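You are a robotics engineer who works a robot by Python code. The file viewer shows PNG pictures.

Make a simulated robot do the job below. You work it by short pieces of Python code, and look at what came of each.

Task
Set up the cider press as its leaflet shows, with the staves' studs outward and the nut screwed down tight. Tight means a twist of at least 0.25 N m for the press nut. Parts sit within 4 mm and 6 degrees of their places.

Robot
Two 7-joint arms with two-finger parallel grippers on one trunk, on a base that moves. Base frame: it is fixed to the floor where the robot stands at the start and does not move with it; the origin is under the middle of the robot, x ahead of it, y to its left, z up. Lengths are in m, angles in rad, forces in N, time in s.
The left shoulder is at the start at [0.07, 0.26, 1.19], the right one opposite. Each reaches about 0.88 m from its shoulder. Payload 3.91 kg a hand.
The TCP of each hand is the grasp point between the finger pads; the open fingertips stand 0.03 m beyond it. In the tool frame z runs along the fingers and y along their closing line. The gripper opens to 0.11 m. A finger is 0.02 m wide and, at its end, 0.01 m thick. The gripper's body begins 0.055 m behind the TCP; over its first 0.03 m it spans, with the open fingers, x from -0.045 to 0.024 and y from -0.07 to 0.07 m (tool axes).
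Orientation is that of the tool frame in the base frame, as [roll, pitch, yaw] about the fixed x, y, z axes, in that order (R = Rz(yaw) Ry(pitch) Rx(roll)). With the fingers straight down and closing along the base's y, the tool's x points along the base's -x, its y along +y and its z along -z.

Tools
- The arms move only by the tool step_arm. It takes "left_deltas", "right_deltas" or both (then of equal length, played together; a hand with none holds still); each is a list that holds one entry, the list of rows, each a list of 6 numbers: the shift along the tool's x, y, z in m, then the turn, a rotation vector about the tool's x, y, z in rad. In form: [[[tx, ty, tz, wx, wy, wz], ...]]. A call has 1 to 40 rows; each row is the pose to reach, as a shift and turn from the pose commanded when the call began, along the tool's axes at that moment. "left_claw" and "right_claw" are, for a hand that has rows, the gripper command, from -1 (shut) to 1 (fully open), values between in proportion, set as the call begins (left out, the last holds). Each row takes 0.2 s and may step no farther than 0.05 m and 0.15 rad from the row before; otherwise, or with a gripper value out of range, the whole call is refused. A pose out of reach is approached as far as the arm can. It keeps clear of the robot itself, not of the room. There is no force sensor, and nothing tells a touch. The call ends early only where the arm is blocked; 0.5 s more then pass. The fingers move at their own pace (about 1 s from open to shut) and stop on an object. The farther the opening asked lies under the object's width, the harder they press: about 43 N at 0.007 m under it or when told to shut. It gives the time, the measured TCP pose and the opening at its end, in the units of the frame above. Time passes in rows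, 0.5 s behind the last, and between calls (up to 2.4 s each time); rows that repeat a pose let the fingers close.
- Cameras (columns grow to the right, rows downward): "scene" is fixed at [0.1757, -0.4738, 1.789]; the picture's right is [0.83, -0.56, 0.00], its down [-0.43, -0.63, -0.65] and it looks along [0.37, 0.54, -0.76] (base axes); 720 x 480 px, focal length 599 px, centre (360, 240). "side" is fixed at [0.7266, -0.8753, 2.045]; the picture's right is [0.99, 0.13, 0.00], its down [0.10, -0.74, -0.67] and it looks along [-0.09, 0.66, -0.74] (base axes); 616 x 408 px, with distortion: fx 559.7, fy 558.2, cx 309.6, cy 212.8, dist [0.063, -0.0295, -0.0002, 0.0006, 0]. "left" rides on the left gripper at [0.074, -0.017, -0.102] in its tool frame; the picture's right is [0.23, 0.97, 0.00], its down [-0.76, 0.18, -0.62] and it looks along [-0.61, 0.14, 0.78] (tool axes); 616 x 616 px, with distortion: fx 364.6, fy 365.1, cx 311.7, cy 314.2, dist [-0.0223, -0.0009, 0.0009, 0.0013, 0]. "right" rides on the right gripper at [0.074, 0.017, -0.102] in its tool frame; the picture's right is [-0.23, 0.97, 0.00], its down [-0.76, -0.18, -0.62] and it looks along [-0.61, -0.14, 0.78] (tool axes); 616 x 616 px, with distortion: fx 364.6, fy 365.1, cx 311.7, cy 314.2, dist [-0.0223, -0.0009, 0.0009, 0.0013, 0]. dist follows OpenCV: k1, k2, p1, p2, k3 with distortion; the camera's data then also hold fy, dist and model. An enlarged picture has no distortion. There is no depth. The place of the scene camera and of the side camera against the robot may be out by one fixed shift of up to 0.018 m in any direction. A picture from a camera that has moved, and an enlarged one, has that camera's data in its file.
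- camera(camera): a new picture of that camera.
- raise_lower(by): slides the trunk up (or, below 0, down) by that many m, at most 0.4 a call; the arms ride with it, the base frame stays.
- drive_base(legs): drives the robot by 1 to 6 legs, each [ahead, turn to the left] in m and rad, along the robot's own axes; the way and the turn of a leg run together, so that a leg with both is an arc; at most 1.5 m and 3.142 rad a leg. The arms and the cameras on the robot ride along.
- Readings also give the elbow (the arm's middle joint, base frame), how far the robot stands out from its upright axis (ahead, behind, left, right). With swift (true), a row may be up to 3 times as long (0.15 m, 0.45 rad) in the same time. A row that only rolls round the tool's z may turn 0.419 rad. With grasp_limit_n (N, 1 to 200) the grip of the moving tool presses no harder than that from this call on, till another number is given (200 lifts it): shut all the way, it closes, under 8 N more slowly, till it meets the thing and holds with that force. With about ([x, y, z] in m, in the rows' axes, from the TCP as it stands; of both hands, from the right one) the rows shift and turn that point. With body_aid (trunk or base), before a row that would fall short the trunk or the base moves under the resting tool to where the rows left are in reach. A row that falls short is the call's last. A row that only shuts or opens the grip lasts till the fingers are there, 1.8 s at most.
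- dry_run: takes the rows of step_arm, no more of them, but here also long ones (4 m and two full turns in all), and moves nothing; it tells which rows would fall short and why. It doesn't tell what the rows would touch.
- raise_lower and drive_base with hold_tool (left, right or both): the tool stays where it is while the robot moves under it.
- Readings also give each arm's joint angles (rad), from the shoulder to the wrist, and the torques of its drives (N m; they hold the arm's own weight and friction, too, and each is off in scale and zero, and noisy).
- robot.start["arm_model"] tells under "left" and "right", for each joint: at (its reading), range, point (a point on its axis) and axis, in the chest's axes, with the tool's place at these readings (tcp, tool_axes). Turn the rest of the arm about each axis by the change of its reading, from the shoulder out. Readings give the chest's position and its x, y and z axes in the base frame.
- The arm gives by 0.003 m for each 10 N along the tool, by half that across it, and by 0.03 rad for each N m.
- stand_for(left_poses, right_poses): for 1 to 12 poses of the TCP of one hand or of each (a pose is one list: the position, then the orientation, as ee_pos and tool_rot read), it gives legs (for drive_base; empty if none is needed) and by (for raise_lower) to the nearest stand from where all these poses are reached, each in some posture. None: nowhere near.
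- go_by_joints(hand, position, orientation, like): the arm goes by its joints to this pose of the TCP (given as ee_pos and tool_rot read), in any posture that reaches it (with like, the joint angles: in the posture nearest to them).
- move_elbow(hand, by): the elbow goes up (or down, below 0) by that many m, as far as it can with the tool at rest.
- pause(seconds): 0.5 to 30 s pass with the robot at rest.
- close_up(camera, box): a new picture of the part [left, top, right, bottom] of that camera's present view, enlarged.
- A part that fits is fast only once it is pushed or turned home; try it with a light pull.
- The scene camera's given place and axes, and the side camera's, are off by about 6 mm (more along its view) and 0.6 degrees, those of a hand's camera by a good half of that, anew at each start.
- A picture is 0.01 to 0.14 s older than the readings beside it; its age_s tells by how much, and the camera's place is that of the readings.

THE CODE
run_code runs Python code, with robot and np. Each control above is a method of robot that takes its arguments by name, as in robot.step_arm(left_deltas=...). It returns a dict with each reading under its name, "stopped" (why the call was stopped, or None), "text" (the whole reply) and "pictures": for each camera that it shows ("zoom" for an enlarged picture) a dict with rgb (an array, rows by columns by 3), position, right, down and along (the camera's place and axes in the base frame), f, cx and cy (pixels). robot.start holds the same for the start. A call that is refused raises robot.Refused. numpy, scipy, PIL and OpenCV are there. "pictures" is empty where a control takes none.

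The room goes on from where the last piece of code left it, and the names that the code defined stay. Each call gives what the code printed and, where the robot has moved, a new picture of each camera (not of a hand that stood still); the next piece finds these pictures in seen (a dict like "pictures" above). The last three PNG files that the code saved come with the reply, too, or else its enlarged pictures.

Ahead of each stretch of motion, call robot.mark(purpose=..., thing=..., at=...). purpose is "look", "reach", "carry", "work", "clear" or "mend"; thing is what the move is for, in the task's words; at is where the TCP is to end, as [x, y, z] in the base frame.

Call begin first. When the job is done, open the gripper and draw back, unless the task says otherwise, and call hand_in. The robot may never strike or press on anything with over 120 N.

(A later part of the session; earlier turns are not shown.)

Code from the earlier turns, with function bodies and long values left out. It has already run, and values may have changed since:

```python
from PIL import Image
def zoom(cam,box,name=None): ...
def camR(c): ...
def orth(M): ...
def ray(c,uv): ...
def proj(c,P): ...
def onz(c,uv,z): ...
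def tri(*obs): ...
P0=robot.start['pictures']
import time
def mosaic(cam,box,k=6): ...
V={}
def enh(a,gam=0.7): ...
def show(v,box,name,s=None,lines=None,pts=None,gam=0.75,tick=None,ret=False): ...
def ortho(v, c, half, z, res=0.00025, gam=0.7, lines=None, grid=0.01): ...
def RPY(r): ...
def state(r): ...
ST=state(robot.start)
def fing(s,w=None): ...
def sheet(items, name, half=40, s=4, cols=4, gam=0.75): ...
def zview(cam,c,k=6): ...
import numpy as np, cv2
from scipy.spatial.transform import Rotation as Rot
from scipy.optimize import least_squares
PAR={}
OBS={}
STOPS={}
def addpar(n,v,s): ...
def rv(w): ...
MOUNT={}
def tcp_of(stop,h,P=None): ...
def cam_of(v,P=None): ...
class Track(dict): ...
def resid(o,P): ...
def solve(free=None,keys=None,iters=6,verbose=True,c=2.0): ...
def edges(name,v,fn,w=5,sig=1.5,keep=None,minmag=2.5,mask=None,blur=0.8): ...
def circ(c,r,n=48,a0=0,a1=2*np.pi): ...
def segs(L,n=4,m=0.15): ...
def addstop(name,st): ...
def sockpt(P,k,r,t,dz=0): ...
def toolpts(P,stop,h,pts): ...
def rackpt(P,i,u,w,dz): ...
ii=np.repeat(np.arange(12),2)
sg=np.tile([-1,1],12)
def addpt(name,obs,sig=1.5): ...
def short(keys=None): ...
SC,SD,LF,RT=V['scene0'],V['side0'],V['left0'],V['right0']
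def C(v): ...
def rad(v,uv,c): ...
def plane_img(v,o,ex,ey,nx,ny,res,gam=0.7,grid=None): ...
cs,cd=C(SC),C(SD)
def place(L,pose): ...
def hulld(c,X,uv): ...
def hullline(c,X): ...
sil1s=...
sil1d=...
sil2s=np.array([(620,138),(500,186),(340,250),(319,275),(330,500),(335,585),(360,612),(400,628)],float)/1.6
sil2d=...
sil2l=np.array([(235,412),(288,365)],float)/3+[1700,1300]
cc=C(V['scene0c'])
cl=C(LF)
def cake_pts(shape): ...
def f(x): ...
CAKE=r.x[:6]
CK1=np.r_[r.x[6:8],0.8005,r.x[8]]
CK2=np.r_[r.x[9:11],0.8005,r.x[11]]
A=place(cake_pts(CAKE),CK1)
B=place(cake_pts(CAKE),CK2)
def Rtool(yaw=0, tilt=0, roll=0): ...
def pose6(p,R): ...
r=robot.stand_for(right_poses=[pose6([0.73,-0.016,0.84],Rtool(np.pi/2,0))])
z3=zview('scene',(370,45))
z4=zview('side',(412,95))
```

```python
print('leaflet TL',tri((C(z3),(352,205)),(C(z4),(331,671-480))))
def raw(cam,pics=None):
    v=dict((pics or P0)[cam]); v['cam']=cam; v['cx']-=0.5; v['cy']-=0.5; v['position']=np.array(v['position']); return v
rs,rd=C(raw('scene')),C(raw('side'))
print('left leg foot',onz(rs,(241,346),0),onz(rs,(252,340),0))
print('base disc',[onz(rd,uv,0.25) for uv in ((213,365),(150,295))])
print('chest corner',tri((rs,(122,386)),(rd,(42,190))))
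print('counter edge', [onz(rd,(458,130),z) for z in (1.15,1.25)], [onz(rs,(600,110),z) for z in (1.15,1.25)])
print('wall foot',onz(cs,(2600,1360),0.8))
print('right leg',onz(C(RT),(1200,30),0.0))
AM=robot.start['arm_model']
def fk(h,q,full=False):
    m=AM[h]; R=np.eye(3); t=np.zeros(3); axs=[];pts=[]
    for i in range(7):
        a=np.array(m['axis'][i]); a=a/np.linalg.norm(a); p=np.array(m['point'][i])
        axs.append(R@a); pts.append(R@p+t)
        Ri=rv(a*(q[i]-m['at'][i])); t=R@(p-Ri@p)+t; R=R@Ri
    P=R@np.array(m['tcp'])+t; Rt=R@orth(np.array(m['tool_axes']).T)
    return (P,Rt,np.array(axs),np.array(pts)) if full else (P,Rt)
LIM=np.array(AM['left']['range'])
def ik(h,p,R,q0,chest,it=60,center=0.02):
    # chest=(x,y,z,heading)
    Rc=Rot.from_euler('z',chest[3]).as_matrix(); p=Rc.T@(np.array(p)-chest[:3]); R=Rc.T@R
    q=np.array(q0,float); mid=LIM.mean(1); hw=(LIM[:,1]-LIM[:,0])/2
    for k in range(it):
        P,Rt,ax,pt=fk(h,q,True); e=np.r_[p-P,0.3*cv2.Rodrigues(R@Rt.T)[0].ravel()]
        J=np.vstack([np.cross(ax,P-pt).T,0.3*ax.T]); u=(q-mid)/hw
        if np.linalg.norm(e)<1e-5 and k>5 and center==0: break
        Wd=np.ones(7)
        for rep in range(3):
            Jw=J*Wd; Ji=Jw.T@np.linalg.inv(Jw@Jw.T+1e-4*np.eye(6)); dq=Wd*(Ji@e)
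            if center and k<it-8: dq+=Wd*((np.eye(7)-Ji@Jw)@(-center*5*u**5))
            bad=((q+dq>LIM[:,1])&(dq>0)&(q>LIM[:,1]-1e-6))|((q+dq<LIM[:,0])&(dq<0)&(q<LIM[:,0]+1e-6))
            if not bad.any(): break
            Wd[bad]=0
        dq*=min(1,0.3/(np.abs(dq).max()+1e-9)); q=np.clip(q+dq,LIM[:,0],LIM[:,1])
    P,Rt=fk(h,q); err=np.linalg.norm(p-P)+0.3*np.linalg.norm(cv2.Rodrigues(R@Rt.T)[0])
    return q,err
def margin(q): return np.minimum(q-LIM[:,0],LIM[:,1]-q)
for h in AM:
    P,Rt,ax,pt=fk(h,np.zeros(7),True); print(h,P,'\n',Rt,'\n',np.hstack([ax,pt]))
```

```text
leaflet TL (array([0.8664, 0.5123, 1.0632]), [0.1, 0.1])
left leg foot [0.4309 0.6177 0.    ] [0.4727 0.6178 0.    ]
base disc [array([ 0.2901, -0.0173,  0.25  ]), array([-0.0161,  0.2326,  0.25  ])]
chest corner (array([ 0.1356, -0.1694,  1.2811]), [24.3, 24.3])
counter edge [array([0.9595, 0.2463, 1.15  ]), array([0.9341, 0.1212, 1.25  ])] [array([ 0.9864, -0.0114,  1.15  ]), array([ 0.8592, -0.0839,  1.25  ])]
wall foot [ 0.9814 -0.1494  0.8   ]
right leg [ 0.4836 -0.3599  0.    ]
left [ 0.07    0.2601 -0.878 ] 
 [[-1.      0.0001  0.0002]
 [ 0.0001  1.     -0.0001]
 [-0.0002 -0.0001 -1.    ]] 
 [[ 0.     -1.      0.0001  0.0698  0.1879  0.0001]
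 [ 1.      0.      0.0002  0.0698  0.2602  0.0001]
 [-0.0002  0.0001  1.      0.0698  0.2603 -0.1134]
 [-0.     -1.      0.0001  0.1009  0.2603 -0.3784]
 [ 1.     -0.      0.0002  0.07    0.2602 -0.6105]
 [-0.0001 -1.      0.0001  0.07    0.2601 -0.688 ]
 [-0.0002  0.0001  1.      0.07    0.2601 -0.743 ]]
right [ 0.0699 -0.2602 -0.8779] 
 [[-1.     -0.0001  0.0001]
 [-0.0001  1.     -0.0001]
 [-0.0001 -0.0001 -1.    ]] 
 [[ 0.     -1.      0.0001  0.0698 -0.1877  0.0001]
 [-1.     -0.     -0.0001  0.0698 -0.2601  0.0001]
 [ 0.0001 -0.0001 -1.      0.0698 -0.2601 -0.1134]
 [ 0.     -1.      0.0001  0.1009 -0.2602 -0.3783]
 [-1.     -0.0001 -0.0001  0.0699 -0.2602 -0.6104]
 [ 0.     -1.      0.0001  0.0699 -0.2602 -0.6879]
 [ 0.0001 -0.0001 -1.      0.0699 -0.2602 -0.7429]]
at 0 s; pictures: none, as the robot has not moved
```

```python
Q0={h:ST[h]['q'] for h in ST}
def best(h,p,R,chest,ign7=False):
    out=[]
    for seed in (np.r_[Q0[h][:6],0.],np.r_[1.0,1.3,-1.0,1.6,-1.2,0.3,0],np.r_[1.8,0.8,-1.6,1.2,-1.2,0.5,0]):
        q,e=ik(h,p,R,seed,chest,it=40)
        if e>1e-3:
            for s7 in (-2.5,2.5):
                s=seed.copy(); s[6]=s7; q,e=ik(h,p,R,s,chest,it=40)
                if e<1e-3: break
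        if e<1e-3: out.append((margin(q)[:6].min(),q))
    return max(out,key=lambda t:t[0]) if out else (-1,None)
KP={'ck2':('left',[0.845,0.594,0.92],Rtool(np.pi,-0.21)),'ck2p':('left',[0.60,0.21,1.0],Rtool(0,-0.21)),'pl':('left',[0.586,0.546,0.85],Rtool(0.44)),'top':('left',[0.578,0.172,1.13],Rtool(-1)),'b1':('left',[0.454,0.4285,0.835],Rtool(-1)),'wa':('left',[0.669,0.373,0.83],Rtool(-1)),'nut':('left',[0.505,0.323,0.84],Rtool(np.pi)),
'ck1':('right',[0.585,-0.045,0.92],Rtool(0,-0.21)),'ck1p':('right',[0.6,0.135,1.0],Rtool(0,-0.21)),'s6':('right',[0.49,-0.225,0.97],Rtool(0)),'s6h':('right',[0.49,-0.225,1.15],Rtool(0)),'s5':('right',[0.74,-0.15,0.97],Rtool(0)),'k2':('right',[0.616,0.238,1.2],Rtool(1)),'hoop':('right',[0.73,-0.016,0.84],Rtool(np.pi/2)),'b2':('right',[0.882,-0.2035,0.835],Rtool(0,0.3))}
t=time.time()
print(list(KP))
for chest in ([0.2,0,1.19,0],[0.2,0,1.3,0],[0.2,0.1,1.19,0],[0.2,0.1,1.3,0],[0.2,0.1,1.1,0],[0.25,0.15,1.19,0],[0.25,0.15,1.3,0],[0.15,0.1,1.1,0],[0.15,0.1,1.19,0]):
    print(chest,np.round([best(*KP[k],np.array(chest))[0] for k in KP],2),round(time.time()-t))
```

```text
['ck2', 'ck2p', 'pl', 'top', 'b1', 'wa', 'nut', 'ck1', 'ck1p', 's6', 's6h', 's5', 'k2', 'hoop', 'b2']
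[0.2, 0, 1.19, 0] [ 0.33 -1.    0.17  0.22  0.04  0.25  0.01  0.42  0.03 -1.   -1.    0.17 -1.    0.25  0.22] 3
[0.2, 0, 1.3, 0] [ 0.38 -1.    0.44  0.13  0.32  0.39  0.3   0.44  0.   -1.   -1.    0.16 -1.    0.25  0.43] 7
[0.2, 0.1, 1.19, 0] [ 0.31  0.41  0.17  0.31 -1.    0.27  0.    0.35  0.3  -1.   -1.    0.17  0.03  0.27  0.27] 11
[0.2, 0.1, 1.3, 0] [ 0.47  0.42  0.37  0.29  0.19  0.35  0.27  0.1   0.26 -1.   -1.    0.18  0.05  0.28  0.46] 14
[0.2, 0.1, 1.1, 0] [ 0.2   0.41  0.04  0.26 -1.    0.23 -1.    0.33  0.32 -1.    0.13  0.15  0.    0.27  0.19] 17
[0.25, 0.15, 1.19, 0] [ 0.29  0.35 -1.    0.34 -1.    0.27 -1.    0.13  0.43 -1.   -1.    0.16  0.23  0.27  0.28] 21
[0.25, 0.15, 1.3, 0] [ 0.45  0.41  0.36  0.25  0.07  0.32  0.2   0.    0.39 -1.   -1.    0.18  0.2   0.29  0.46] 24
[0.15, 0.1, 1.1, 0] [ 0.23  0.22  0.07  0.24 -1.    0.23  0.03  0.14  0.25 -1.    0.09  0.13 -1.    0.24  0.18] 27
[0.15, 0.1, 1.19, 0] [ 0.33  0.24  0.18  0.28  0.02  0.27  0.16  0.03  0.25 -1.    0.11  0.15 -1.    0.25  0.3 ] 29
at 0 s; pictures: none, as the robot has not moved
```

```python
CMD={'left':(np.array([0.5626,0.2902,1.1127]),Rtool(0)),'right':(np.array([0.3995,-0.4793,1.142]),Rtool(0))}
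def rel(h,poses,base=None):
    p0,R0=base or CMD[h]
    return [[float(x) for x in np.r_[R0.T@(np.array(p)-p0),Rot.from_matrix(R0.T@R).as_rotvec()]] for p,R in poses]
def dry(h,poses,off=(0,0,0)):
    rows=rel(h,[(np.array(p)-off,R) for p,R in poses])
    r=robot.dry_run(**{h+'_deltas':[rows]}); return r
off=np.array([0.14,0.18,0.1])
r=dry('right',[([0.585,-0.045,1.12],Rtool(0,-0.21)),([0.585,-0.045,0.92],Rtool(0,-0.21)),([0.585,-0.045,1.05],Rtool(0,-0.21)),([0.6,0.135,1.05],Rtool(0,-0.21)),([0.6,0.135,1.0],Rtool(0,-0.21)),([0.6,0.135,1.1],Rtool(0,-0.21)),([0.49,-0.225,1.1],Rtool(0)),([0.49,-0.225,0.97],Rtool(0))],off)
print(r)
```

```text
{'stopped': None, 'text': 'right hand would fall short: row 1, 2, 3, 4, 5, 6, 7 (row 1: joint 1, 2 at its end (1 is at the shoulder); short by 0.006 m and 0.0 rad; another posture of the arm reaches the last pose; with body_aid the robot looks for a place from which the rows are in reach)', 'right hand would fall short': 'row 1, 2, 3, 4, 5, 6, 7 (row 1: joint 1, 2 at its end (1 is at the shoulder); short by 0.006 m and 0.0 rad; another posture of the arm reaches the last pose; with body_aid the robot looks for a place from which the rows are in reach)', 'pictures': {}}
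at 0 s; pictures: scene, side
```

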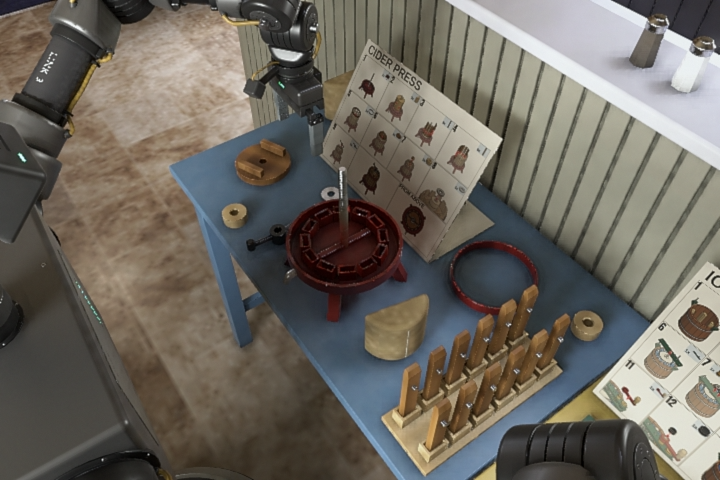

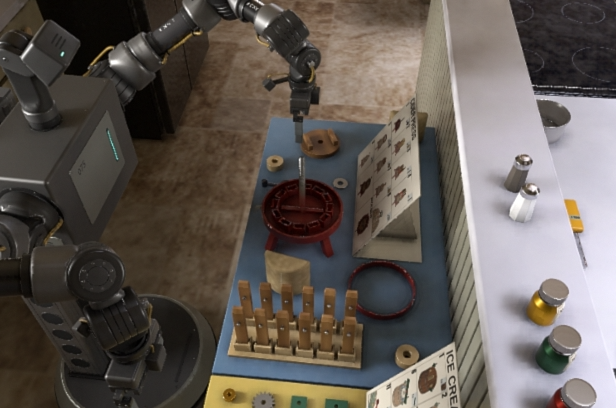

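```python
def ik_fix(h,p,R,q0,j=2):
    q=np.array(q0,float); fr=[i for i in range(7) if i!=j]
    for k in range(25):
        P,Rt,ax,pt=fk(h,q,True); e=np.r_[p-P,0.3*cv2.Rodrigues(R@Rt.T)[0].ravel()]
        if np.linalg.norm(e)<1e-4: return q,True
        J=np.vstack([np.cross(ax,P-pt).T,0.3*ax.T])[:,fr]
        dq=J.T@np.linalg.solve(J@J.T+1e-5*np.eye(6),e); q[fr]+=dq*min(1,0.5/np.abs(dq).max())
    return q,False
def swivel(h,p,R,chest):
    Rc=Rot.from_euler('z',chest[3]).as_matrix(); p=Rc.T@(np.array(p)-chest[:3]); R=Rc.T@R
    out=[]
    for rng in (np.arange(-1.6,-2.56,-0.15),np.arange(-1.45,0.3,0.15)):
        q=np.array([1.6,0.6,-1.6,1.5,-1.2,0.4,0.]) if not out else out[0].copy()
        for q3 in rng:
            q[2]=q3; q2,ok=ik_fix(h,p,R,q)
            if ok: q=q2.copy(); q2[6]=(q2[6]+np.pi)%(2*np.pi)-np.pi; out.append(q2)
    return out
def best(h,p,R,chest):
    o=swivel(h,p,R,np.array(chest,float))
    if not o: return (-1,None)
    m=[margin(q)[:6].min() for q in o]; i=int(np.argmax(m)); return m[i],o[i]
KP['k0']=('right',[0.654,0.172,1.2],Rtool(1)); KP['k9']=('right',[0.578,0.096,1.2],Rtool(1)); KP['s6h']=('right',[0.49,-0.225,1.03],Rtool(0)); KP['s5h']=('right',[0.74,-0.15,1.17],Rtool(0))
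t=time.time(); print(list(KP))
for chest in ([0.14,0.18,1.19,0],[0.14,0.18,1.3,0],[0.14,0.18,1.42,0],[0.2,0.1,1.3,0],[0.2,0.1,1.42,0],[0.2,0.2,1.3,0],[0.2,0.2,1.42,0],[0.2,0.0,1.42,0]):
    print(chest,np.round([best(*KP[k],chest)[0] for k in KP],2),round(time.time()-t))
for k in KP: print(k,best(*KP[k],[0.18,0.16,1.35,0]))
```

```text
['ck2', 'ck2p', 'pl', 'top', 'b1', 'wa', 'nut', 'ck1', 'ck1p', 's6', 's6h', 's5', 'k2', 'hoop', 'b2', 'k0', 'k9', 's5h']
[0.14, 0.18, 1.19, 0] [0.37 0.43 0.37 0.39 0.04 0.37 0.26 0.37 0.43 0.11 0.11 0.27 0.18 0.37 0.52 0.29 0.41 0.07] 1
[0.14, 0.18, 1.3, 0] [0.54 0.39 0.46 0.36 0.31 0.45 0.37 0.37 0.38 0.22 0.14 0.37 0.24 0.44 0.28 0.36 0.51 0.22] 2
[0.14, 0.18, 1.42, 0] [ 0.2   0.35  0.61  0.31  0.54  0.52  0.51  0.4   0.37  0.47  0.33  0.45  0.23  0.5  -1.    0.36  0.45  0.31] 4
[0.2, 0.1, 1.3, 0] [ 0.52  0.4   0.5   0.29  0.19  0.46  0.28  0.37  0.3  -0.06 -0.16  0.37  0.05  0.42  0.64  0.21  0.41  0.3 ] 5
[0.2, 0.1, 1.42, 0] [0.59 0.37 0.67 0.34 0.59 0.58 0.52 0.39 0.25 0.23 0.07 0.44 0.04 0.47 0.31 0.2  0.36 0.37] 6
[0.2, 0.2, 1.3, 0] [ 0.52  0.37  0.44  0.3   0.17  0.43  0.37  0.37  0.44  0.08 -0.02  0.37  0.31  0.45  0.71  0.44  0.27  0.22] 6
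[0.2, 0.2, 1.42, 0] [ 0.65  0.36  0.62  0.27  0.52  0.52  0.44  0.4   0.37  0.35  0.2   0.47  0.28  0.52 -1.    0.42  0.23  0.3 ] 8
[0.2, 0.0, 1.42, 0] [-1.    0.37  0.71  0.19  0.7   0.64  0.66  0.38 -0.    0.21  0.05  0.42 -0.31  0.25  0.27 -0.09  0.14  0.37] 9
ck2 (np.float64(0.5392873630709295), array([ 1.369 ,  0.5852, -1.9   ,  0.8238, -0.9268,  0.0987, -1.2402]))
ck2p (np.float64(0.39724753304745786), array([ 1.6623,  0.0707, -2.05  ,  1.7631, -1.0688,  0.212 , -3.0392]))
pl (np.float64(0.5156300000000003), array([ 1.2723,  0.9119, -2.05  ,  1.7744, -0.8926, -0.3122,  2.8088]))
top (np.float64(0.3645513361810373), array([ 1.9778, -0.0031, -1.9   ,  2.0206, -1.1015,  0.2291,  2.581 ]))
b1 (np.float64(0.3724022282593862), array([ 1.0682,  0.7202, -2.05  ,  2.1409, -1.0267, -0.7409,  1.874 ]))
wa (np.float64(0.5122749971189172), array([ 1.2799,  0.4076, -2.05  ,  1.4712, -0.9538, -0.2095,  1.6341]))
nut (np.float64(0.36563000000000034), array([ 1.2563,  0.3181, -2.2   ,  1.9942, -0.9965, -0.5584,  0.036 ]))
ck1 (np.float64(0.36563000000000034), array([ 1.5343,  0.4193, -2.2   ,  1.8676, -0.993 , -0.002 ,  2.9673]))
ck1p (np.float64(0.4065206768997509), array([ 1.663 ,  0.0065, -2.05  ,  1.7107, -1.0596,  0.2359, -3.0207]))
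s6 (np.float64(0.1663127297492193), array([ 1.7057,  1.0846, -2.35  ,  2.347 , -1.0234, -0.3937,  2.6959]))
s6h (np.float64(0.050180244247090666), array([ 2.013 ,  1.0646, -2.5   ,  2.4631, -1.0562, -0.2619,  2.8005]))
s5 (np.float64(0.36563000000000034), array([ 1.6548,  0.5555, -2.2   ,  1.5037, -0.991 ,  0.1084,  2.5282]))
k2 (np.float64(0.19416192858755504), array([ 2.1345, -0.2073, -1.9   ,  1.6303, -1.0807,  0.5232,  2.4471]))
hoop (np.float64(0.490126972543805), array([ 1.3066,  0.245 , -2.05  ,  1.1869, -0.976 , -0.047 ,  0.9908]))
b2 (np.float64(0.5598110629256821), array([ 0.7752,  0.1796,  0.05  ,  0.5947, -0.2848, -1.0661,  0.1234]))
k0 (np.float64(0.3258464817054938), array([ 2.1811, -0.0756, -2.05  ,  1.6998, -0.9684,  0.539 ,  2.3633]))
k9 (np.float64(0.37518884733607827), array([ 2.1724,  0.1549, -1.9   ,  2.1381, -1.0575,  0.3822,  2.5544]))
s5h (np.float64(0.2592845198221383), array([ 2.0803,  0.5758, -2.2   ,  1.6448, -1.2068,  0.3963,  2.5779]))
at 0 s; pictures: none, as the robot has not moved
```

```python
TL=np.array([0.8664,0.5123,1.0632]);TR=np.array([0.8811,0.0942,1.0634]);BR=np.array([0.7309,0.0859,0.8062])
ex=(TR-TL)/np.linalg.norm(TR-TL); ey=(BR-TR)/np.linalg.norm(BR-TR); print(np.linalg.norm(TR-TL),np.linalg.norm(BR-TR),ex@ey)
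a=plane_img(cs,TL+ex*0.105+ey*0.03,ex,ey,1560,480,0.0002,gam=0.6); Image.fromarray(a).save('m1.png')
a=plane_img(cs,TL+ex*0.0+ey*0.115,ex,ey,1600,720,0.00026,gam=0.6); Image.fromarray(a).save('m2.png')
a=plane_img(cs,TL+ex*0.28+ey*0.2,ex,ey,1000,900,0.00011,gam=0.5); Image.fromarray(a).save('m3.png')
```

```text
0.41835838703198003 0.2979610209406592 0.009713649138634746
at 0 s; pictures: m1.png, m2.png, m3.png
```

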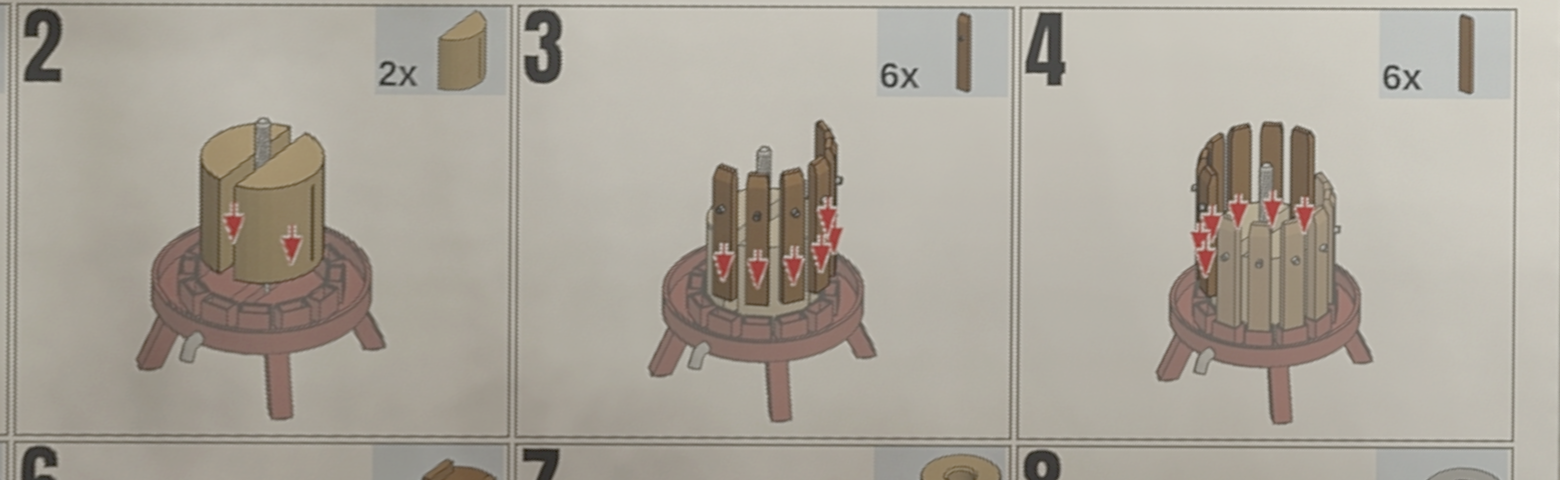

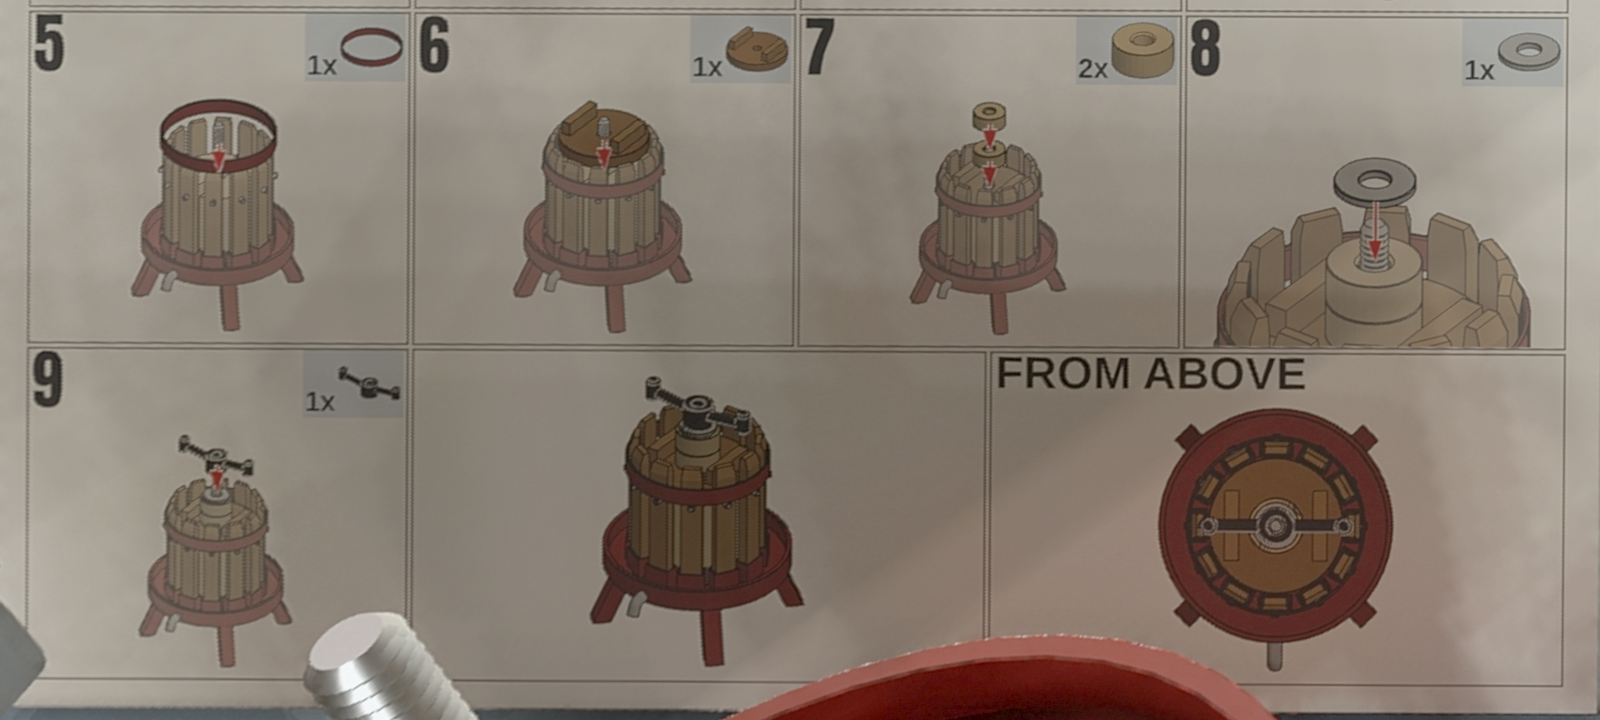

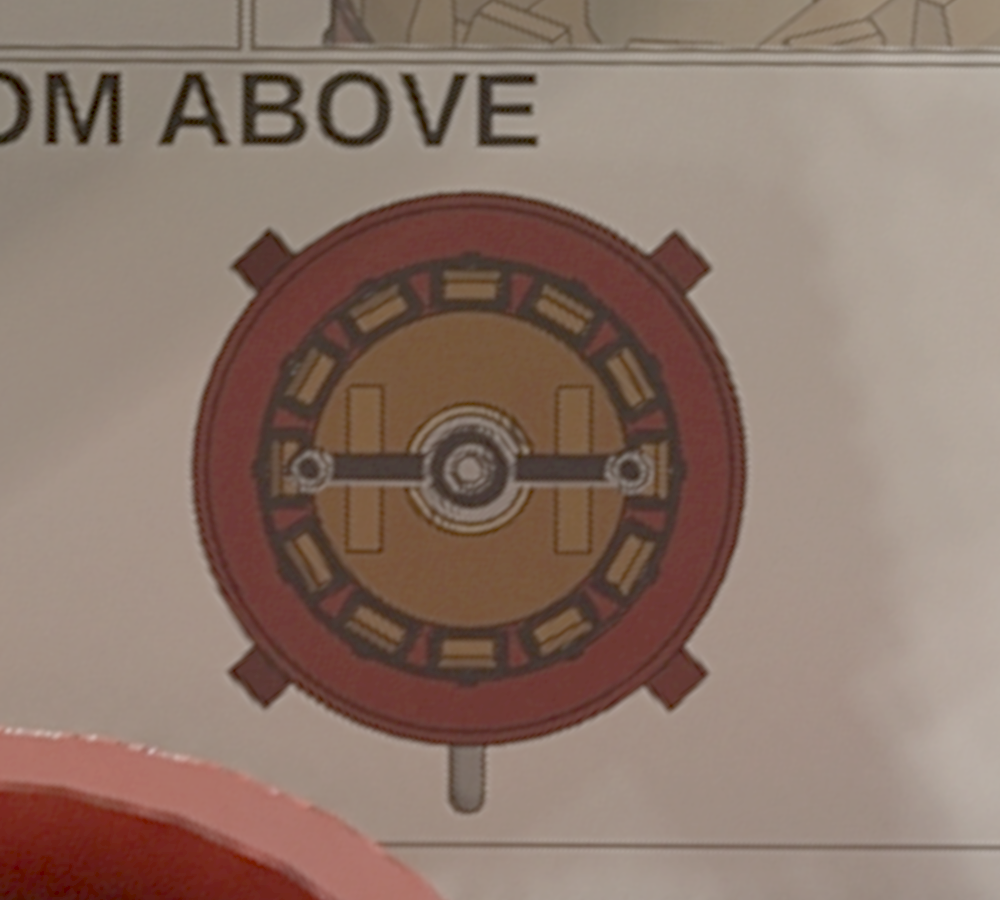

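```python
LOG=[]; NSTOP=[0]; LAST=[robot.start]
def note(r,tag=''):
    global ST
    LAST[0]=r; ST=state(r); NSTOP[0]+=1; addstop(NSTOP[0],ST)
    LOG.append(dict(tag=tag,stop=NSTOP[0],st=ST,cmd={h:(CMD[h][0].copy(),CMD[h][1].copy()) for h in CMD},chest=np.array(r['chest position']),clock=r['clock'],cams={k:{a:b for a,b in v.items() if a!='rgb'} for k,v in r['pictures'].items()}))
    if r['stopped']: print('STOPPED',r['stopped'])
    return r
robot.mark(purpose='reach',thing='cake halves (stand at the press)',at=[0.57,-0.29,1.31])
r=note(robot.raise_lower(by=0.17),'raise'); print(r['text'])
a=float(np.arctan2(0.195,0.175)); d=float(np.hypot(0.195,0.175))
r=note(robot.drive_base(legs=[[0,a],[d,0],[0,-a]]),'drive'); print(r['text'])
```

```text
clock: 2.7
left_ee_pos: [0.5626, 0.2896, 1.2833]
left_tool_rot: [3.141, -0.002, 3.142]
left_width: 0.1101
left_joint angles: [2.187, 0.515, -2.049, 1.518, -1.459, 0.534, 2.475]
left_joint torques: [20.99, -3.6, 6.07, -3.76, -0.18, -0.02, -0.1]
left_elbow: [0.3573, 0.4204, 1.544]
right_ee_pos: [0.3993, -0.479, 1.312]
right_tool_rot: [-3.14, 0.0, 3.141]
right_width: 0.1098
right_joint angles: [-0.216, 2.321, 0.265, 1.981, -1.208, 0.648, 2.292]
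right_joint torques: [9.29, 12.61, 7.53, -3.31, -0.01, 0.13, 0.02]
right_elbow: [0.1578, -0.5293, 1.6098]
trunk travel left (down, up): [-0.87, 0.07]
robot x, y, heading: [-0.0018, -0.0057, 0.003]
stands out: [0.617, 0.284, 0.504, 0.614]
chest position: [-0.0005, 0.0009, 1.3595]
chest axes: [[1.0, 0.0, -0.0004], [0.0, 1.0, 0.0001], [0.0004, -0.0001, 1.0]]
clock: 9.5
left_ee_pos: [0.7308, 0.4974, 1.2837]
left_tool_rot: [3.142, 0.0, -3.123]
left_width: 0.1101
left_joint angles: [2.187, 0.517, -2.044, 1.52, -1.464, 0.534, 2.475]
left_joint torques: [20.89, -2.98, 5.66, -3.34, -0.12, -0.14, -0.03]
left_elbow: [0.5254, 0.6271, 1.5459]
right_ee_pos: [0.5822, -0.2755, 1.3122]
right_tool_rot: [3.14, -0.001, -3.121]
right_width: 0.1098
right_joint angles: [-0.216, 2.323, 0.264, 1.976, -1.208, 0.651, 2.286]
right_joint torques: [8.91, 11.65, 7.31, -2.79, 0.11, -0.02, 0.02]
right_elbow: [0.3402, -0.3305, 1.6085]
trunk travel left (down, up): [-0.869, 0.071]
robot x, y, heading: [0.1729, 0.1989, 0.021]
stands out: [0.616, 0.284, 0.504, 0.615]
chest position: [0.1731, 0.1961, 1.3593]
chest axes: [[0.9998, 0.0185, 0.0], [-0.0185, 0.9998, 0.0008], [0.0, -0.0008, 1.0]]
at 10 s; pictures: scene, right, left, side
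```

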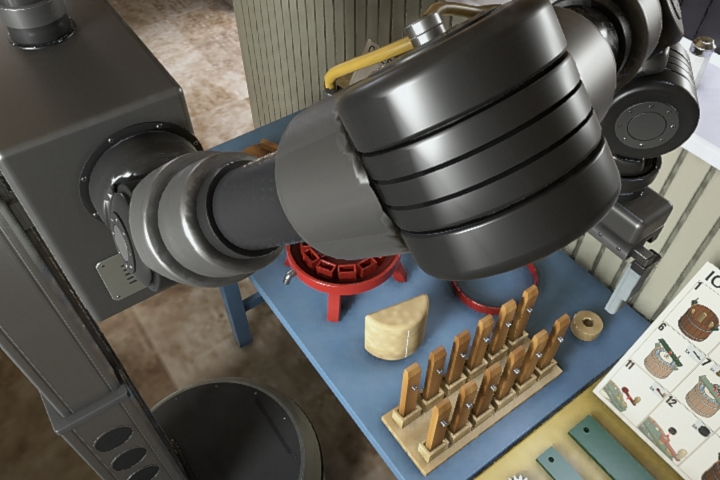

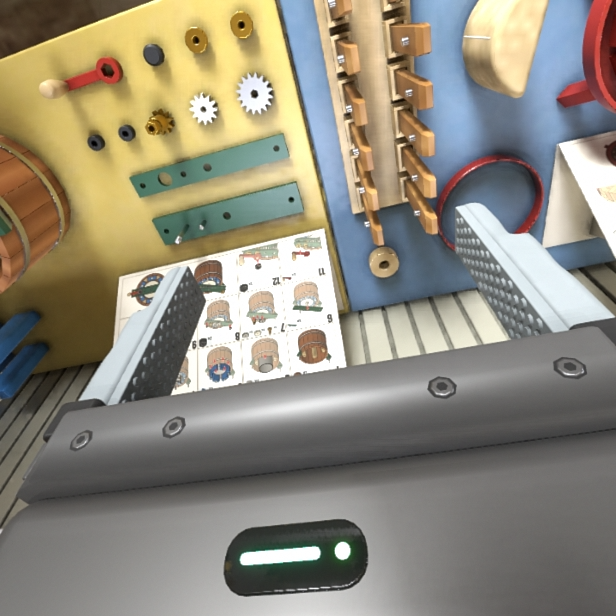

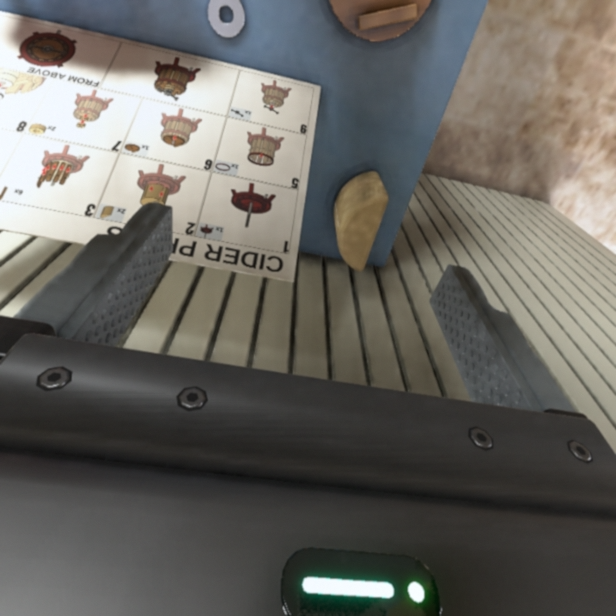

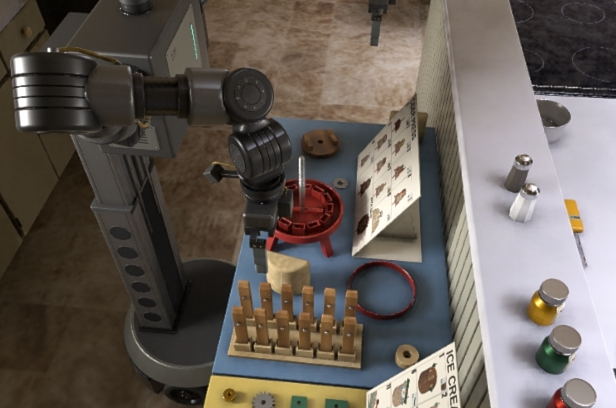

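```python
def grab(name,cam,box,k=6):
    v=mosaic(cam,box,k); v['stop']=NSTOP[0]; v['st']=ST; V[name]=v
    if cam in ('left','right'): camfuse(v)
    return v
def camnoise(v,h,s):
    mp,mR=MOUNT[h]
    return s['R'].T@(np.array(v['position'])-s['p']), Rot.from_matrix(s['R'].T@orth(camR(v))@mR.T).as_rotvec()
def camfuse(v): pass
R2=grab('right2','right',[200,0,616,300],4)
L2=grab('left2','left',[100,0,500,300],4)
for h in ('left','right'):
    print(h,camnoise(V[h+'0'],h,STOPS[0][h]),camnoise(V[h+'2'],h,STOPS[2][h]))
show(C(R2),[0,0,R2['rgb'].shape[1],R2['rgb'].shape[0]],'m1.png',s=0.9,pts=np.vstack([rackpt(PAR,ii,sg*PAR['stave'][0],PAR['stave'][1],0),PAR['pt','block2'],PAR['pt','gold']]),lines=[hullline(C(R2),place(cake_pts(CAKE),CK1)),circ([0.8157,-0.0157,0.82],0.087)[0]],gam=1.2)
show(C(L2),[0,0,L2['rgb'].shape[1],L2['rgb'].shape[0]],'m2.png',s=0.9,pts=np.vstack([PAR['pt','washer'],TL]),lines=[hullline(C(L2),place(cake_pts(CAKE),CK2))],gam=1)
```

```text
left (array([ 0.0747, -0.017 , -0.1015]), array([ 0.0006, -0.0009,  0.0007])) (array([ 0.0748, -0.0166, -0.1021]), array([-0.0019,  0.0012,  0.    ]))
right (array([ 0.074 ,  0.0153, -0.1034]), array([-0.0006,  0.0007,  0.0005])) (array([ 0.0746,  0.0171, -0.1023]), array([ 0.0024, -0.0009,  0.0025]))
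at 10 s; pictures: m1.png, m2.png
```

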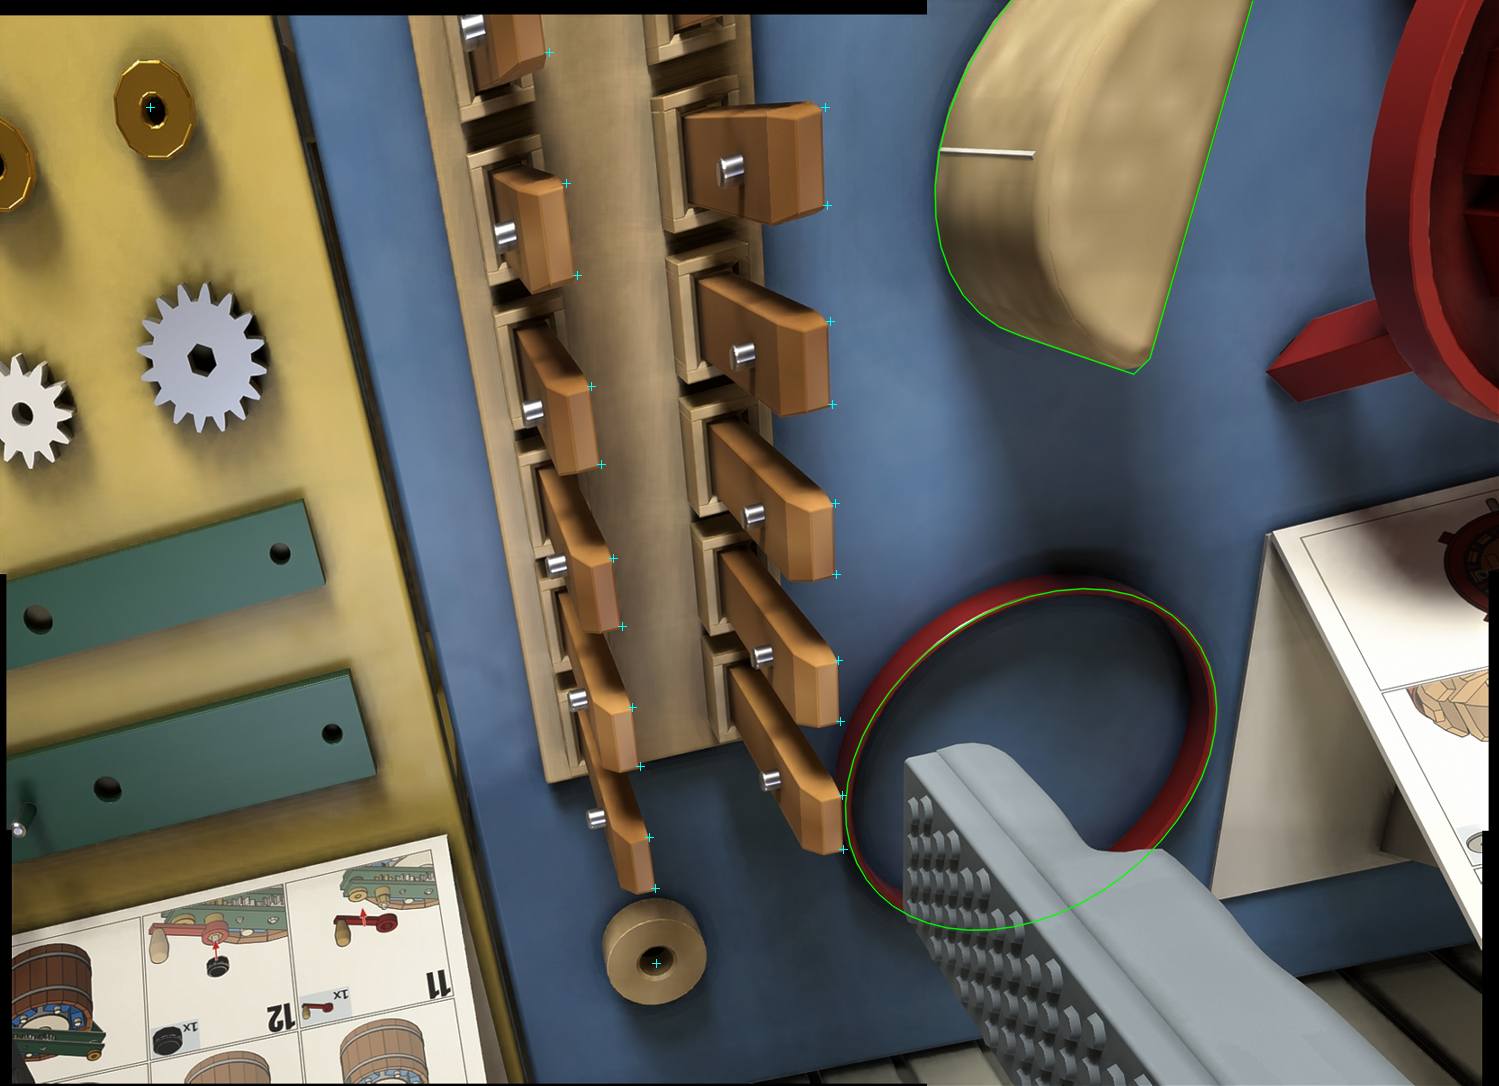

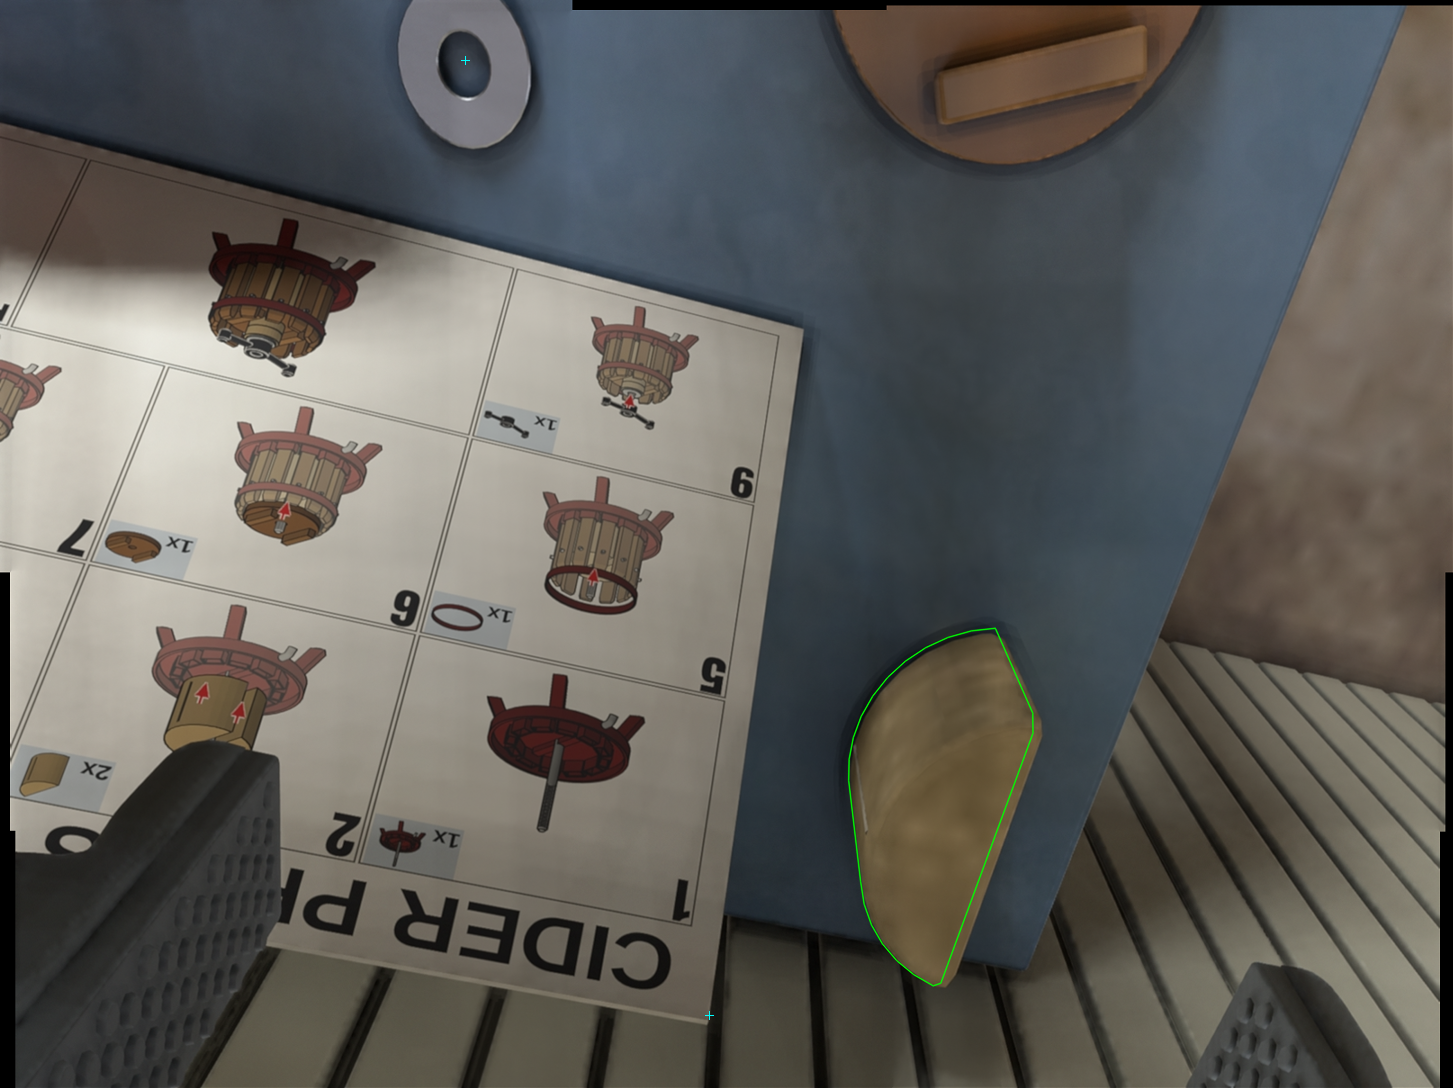

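```python
def fuse(stop,h,cam):
    s=STOPS[stop][h]
    if s.get('fused'): return
    mp,mR=MOUNT[h]; Rc=orth(camR(cam))@mR.T
    Rm=rv(0.5*Rot.from_matrix(Rc@s['R'].T).as_rotvec())@s['R']; pc=np.array(cam['position'])-Rm@mp
    s['p_read']=s['p'].copy(); s['R_read']=s['R'].copy(); s['p_cam']=pc; s['R_cam']=Rc
    s['p']=0.5*(s['p']+pc); s['R']=Rm; s['fused']=True
    addpar(('tcp',stop,h),np.zeros(6),[0.0004]*3+[0.0009]*3)
def camfuse(v): fuse(v['stop'],v['cam'],v)
for k in ('left0','right0','left2','right2'): camfuse(V[k])
_note=note
def note(r,tag=''):
    _note(r,tag)
    for h in ('left','right'):
        if h in r['pictures']: fuse(NSTOP[0],h,r['pictures'][h])
    return r
# stave top corners in right2 (shown at 0.9)
pk={7:[(563,182),(573,275)],8:[(588,386),(597,463)],9:[(610,558),(618,626)],10:[(629,707),(636,766)],11:[(646,838),(652,889)],1:[(821,106),(823,205)],2:[(826,321),(828,404)],3:[(831,503),(832,574)],4:[(835,661),(836,721)],5:[(839,796),(840,850)]}
i2=np.repeat(list(pk),2); s2=np.tile([-1,1],len(pk))
OBS['stop','right2']=(R2,lambda P: rackpt(P,i2,s2*P['stave'][0],P['stave'][1],0),np.array(sum(pk.values(),[]),float)/0.9,None,1.5)
OBS['pt','block2','right2']=(R2,lambda P:P['pt','block2'][None],np.array([[655,961.]])/0.9,None,2)
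OBS['pt','washer','left2']=(L2,lambda P:P['pt','washer'][None],np.array([[464.5,65.]])/0.9,None,2)
addpar(('pt','TL'),TL,1.)
OBS['pt','TL','a']=(z3,lambda P:P['pt','TL'][None],np.array([[352,205.]]),None,2); OBS['pt','TL','b']=(z4,lambda P:P['pt','TL'][None],np.array([[331,191.]]),None,2); OBS['pt','TL','c']=(L2,lambda P:P['pt','TL'][None],np.array([[707,1020.]])/0.9,None,3)
for k in list(OBS):
    if k[:2]==('pt','rackc'): del OBS[k]
SIG=solve(iters=4,verbose=False)
addpar('rad',[0.0225,0.009,0.0270,0.0650,0.009,0.0175,0.0085,0.087],0.002) # washer o,i; block; plate o,i; nut o,i; hoop o
addpar(('pt','hoop'),[0.8157,-0.0157,0.82],0.01)
def cfn(pt,ri,a0=0,a1=2*np.pi,n=36): return lambda P: circ(P['pt',pt],P['rad'][ri],n,a0,a1)
def farside(v,pt,span=1.35):
    d=PAR['pt',pt]-C(v)['position']; a=np.arctan2(d[1],d[0]); return a-span,a+span
def addcircles(w):
    for k in ('scene0','side0','left0','left2'):
        v=V[k]; edges(('e','washer',k),v,cfn('washer',0,*farside(v,'washer',1.5),n=20),w=w); a0,a1=farside(v,'washer',1.4); edges(('e','washeri',k),v,cfn('washer',1,a0+np.pi,a1+np.pi,n=10),w=w)
    for k in ('scene0','side0','left0'):
        v=V[k]; edges(('e','block1',k),v,cfn('block1',2,*farside(v,'block1'),n=20),w=w); edges(('e','plateh',k),v,cfn('plate',4,n=16),w=w); edges(('e','plate',k),v,cfn('plate',3,*farside(v,'plate'),n=24),w=w)
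    for k in ('scene0','left0'):
        v=V[k]; edges(('e','nut',k),v,cfn('nut',5,*farside(v,'nut'),n=16),w=w); edges(('e','nuti',k),v,cfn('nut',6,n=16),w=w)
    for k in ('scene0','side0','right2'):
        v=V[k]; edges(('e','block2',k),v,cfn('block2',2,*farside(v,'block2'),n=20),w=w); edges(('e','hoop',k),v,cfn('hoop',7,*farside(v,'hoop'),n=30),w=w)
def stave_edges(P,idx):
    s=P['stave']; L=[]
    for i in idx:
        f=lambda u,w,z: rackpt(P,i,u,w,z)
        L+=[[f(-s[0],s[1],0),f(s[0],s[1],0)]]
    return segs(L,4)
def sock_edges(P,ks):
    L=[]
    for k in ks:
        c=sockpt(P,[k]*4,[-1,1,1,-1],[-1,-1,1,1]); L+=[[c[i],c[(i+1)%4]] for i in range(4)]
    return segs(L,3,0.25)
for w in (5,3):
    addcircles(w)
    for k,idx in (('scene0',range(12)),('side0',range(12)),('right2',list(pk))): edges(('e','stop',k),V[k],lambda P,idx=idx: stave_edges(P,idx),w=w)
    SIG=solve(iters=4,verbose=(w==3))
short()
```

```text
{('sp', 'scene0'): (32, 0.35), ('sp', 'side0'): (28, 0.55), ('sp', 'left0'): (24, 0.82), ('fing', 'left'): (8, 1.66), ('screw', 'left', 0): (2, 0.34), ('screw', 'left', 1): (2, 0.26), ('screw', 'left', 2): (2, 0.37), ('screw', 'left', 3): (2, 0.15), ('fing', 'right'): (8, 0.58), ('screw', 'right', 0): (2, 0.19), ('screw', 'right', 1): (2, 0.38), ('screw', 'right', 2): (2, 0.35), ('screw', 'right', 3): (2, 0.31), ('stop', 'scene0'): (48, 0.71), ('stud', 'scene0'): (24, 0.86), ('stop', 'side0'): (48, 0.81), ('stud', 'side0'): (24, 0.75), ('stud', 'right0'): (6, 1.75), ('pt', 'washer', 'scene0'): (2, 0.97), ('pt', 'washer', 'side0'): (2, 0.38), ('pt', 'washer', 'left0'): (2, 2.93), ('pt', 'block1', 'scene0'): (2, 1.51), ('pt', 'block1', 'side0'): (2, 0.14), ('pt', 'block1', 'left0'): (2, 2.17), ('pt', 'plate', 'scene0'): (2, 1.25), ('pt', 'plate', 'side0'):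 (2, 0.87), ('pt', 'plate', 'left0'): (2, 2.23), ('pt', 'spin', 'scene0'): (2, 2.43), ('pt', 'spin', 'side0'): (2, 1.65), ('pt', 'spin', 'left0'): (2, 0.61), ('pt', 'nut', 'scene0'): (2, 1.51), ('pt', 'nut', 'left0'): (2, 3.82), ('pt', 'block2', 'scene0'): (2, 1.89), ('pt', 'block2', 'side0'): (2, 1.27), ('pt', 'gold', 'right0'): (2, 1.51), ('pt', 'gold', 'side0'): (2, 2.2), ('stop', 'right2'): (40, 1.05), ('pt', 'block2', 'right2'): (2, 2.18), ('pt', 'washer', 'left2'): (2, 0.62), ('pt', 'TL', 'a'): (2, 0.74), ('pt', 'TL', 'b'): (2, 0.83), ('pt', 'TL', 'c'): (2, 0.81), ('e', 'washer', 'scene0'): (20, 0.28), ('e', 'washeri', 'scene0'): (10, 0.16), ('e', 'washer', 'side0'): (20, 0.15), ('e', 'washeri', 'side0'): (10, 0.14), ('e', 'washer', 'left0'): (20, 0.27), ('e', 'washeri', 'left0'): (10, 0.51), ('e', 'washer', 'left2'): (14, 0.22), ('e', 'washeri', 'left2'): (10, 0.34), ('e', 'block1', 'scene0'): (20, 0.19), ('e', 'plateh', 'scene0'): (16, 0.33), ('e', 'plate', 'scene0'): (19, 0.52), ('e', 'block1', 'side0'): (20, 0.22), ('e', 'plateh', 'side0'): (16, 0.21), ('e', 'plate', 'side0'): (21, 0.52), ('e', 'block1', 'left0'): (17, 0.55), ('e', 'plateh', 'left0'): (16, 0.31), ('e', 'plate', 'left0'): (22, 0.36), ('e', 'nut', 'scene0'): (16, 0.24), ('e', 'nuti', 'scene0'): (16, 0.76), ('e', 'nut', 'left0'): (16, 1.3), ('e', 'nuti', 'left0'): (16, 0.61), ('e', 'block2', 'scene0'): (20, 0.33), ('e', 'hoop', 'scene0'): (30, 0.42), ('e', 'block2', 'side0'): (20, 0.24), ('e', 'hoop', 'side0'): (30, 0.38), ('e', 'block2', 'right2'): (20, 0.37), ('e', 'hoop', 'right2'): (18, 0.67), ('e', 'stop', 'scene0'): (48, 0.98), ('e', 'stop', 'side0'): (48, 0.35), ('e', 'stop', 'right2'): (40, 0.83)}
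('cam', 'scene') [ 0.0029  0.0002 -0.0034 -0.0012 -0.0001  0.0043] [0.001  0.0007 0.0014 0.0008 0.001  0.0008]
('cam', 'side') [ 0.0025 -0.0026  0.0006  0.0012 -0.0028 -0.004 ] [0.0017 0.0011 0.002  0.0009 0.0011 0.0009]
('cam', 'left') [-0.0019 -0.0004  0.002  -0.0022  0.0008  0.003 ] [0.0006 0.0002 0.0011 0.0007 0.0014 0.0008]
('cam', 'right') [ 0.0013 -0.0019 -0.0024  0.0012  0.0013  0.0069] [0.0006 0.0002 0.0011 0.0007 0.0013 0.0008]
('tcp', 0, 'left') [-0.0003  0.0001  0.0003  0.0001  0.0001 -0.0006] [0.0003 0.0003 0.0004 0.0007 0.0008 0.0008]
('tcp', 0, 'right') [ 0.0001 -0.0003 -0.0002 -0.0005  0.0001 -0.0003] [0.0004 0.0004 0.0004 0.0009 0.0009 0.0009]
base [0.578  0.1718 0.9028 0.0167] [0.0008 0.0004 0.0013 0.001 ]
sock [0.076  0.0165 0.0094] [0.0001 0.0001 0.0001]
fing [0.0097 0.0555 0.03  ] [0.0001 0.0005 0.0005]
screw [ 0.0236  0.025   0.0456 -0.0639] [0.0004 0.0003 0.0005 0.0009]
rack [ 0.487  -0.1565  0.9819  0.0194  0.0499  0.07  ] [0.0007 0.0005 0.0014 0.0009 0.0001 0.0001]
stave [0.0108 0.0035 0.013  0.006  0.014  0.0481 0.014 ] [0.     0.0003 0.003  0.002  0.01   0.0003 0.0003]
('pt', 'washer') [0.6699 0.373  0.8033] [0.0009 0.0005 0.0014]
('pt', 'block1') [0.4538 0.4274 0.8223] [0.0008 0.0006 0.0014]
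('pt', 'plate') [0.587  0.5469 0.8158] [0.0009 0.0009 0.0015]
('pt', 'spin') [0.5777 0.1718 1.0823] [0.0008 0.0005 0.0013]
('pt', 'nut') [0.5057 0.3235 0.8282] [0.0008 0.0004 0.0014]
('pt', 'block2') [ 0.8818 -0.2046  0.8226] [0.0011 0.0005 0.0015]
('pt', 'gold') [ 0.4808 -0.3532  0.8149] [0.001  0.0008 0.0023]
('pt', 'rackc') [ 0.4561 -0.2521  0.8087] None
('tcp', 1, 'left') [0. 0. 0. 0. 0. 0.] None
('tcp', 1, 'right') [0. 0. 0. 0. 0. 0.] None
('tcp', 2, 'left') [ 0.0001 -0.0001 -0.     -0.0002 -0.0002  0.0001] [0.0004 0.0004 0.0004 0.0008 0.0008 0.0009]
('tcp', 2, 'right') [ 0.0002  0.0003 -0.     -0.      0.0001  0.    ] [0.0003 0.0003 0.0004 0.0007 0.0008 0.0008]
('pt', 'TL') [0.8672 0.5119 1.063 ] [0.0012 0.0009 0.0016]
rad [0.0227 0.0091 0.0267 0.0658 0.0091 0.0173 0.0088 0.0871] [0.0001 0.0001 0.0001 0.0002 0.0001 0.0001 0.0001 0.0003]
('pt', 'hoop') [ 0.8143 -0.0173  0.8207] [0.001  0.0005 0.0015]
at 10 s; pictures: none, as the robot has not moved
```

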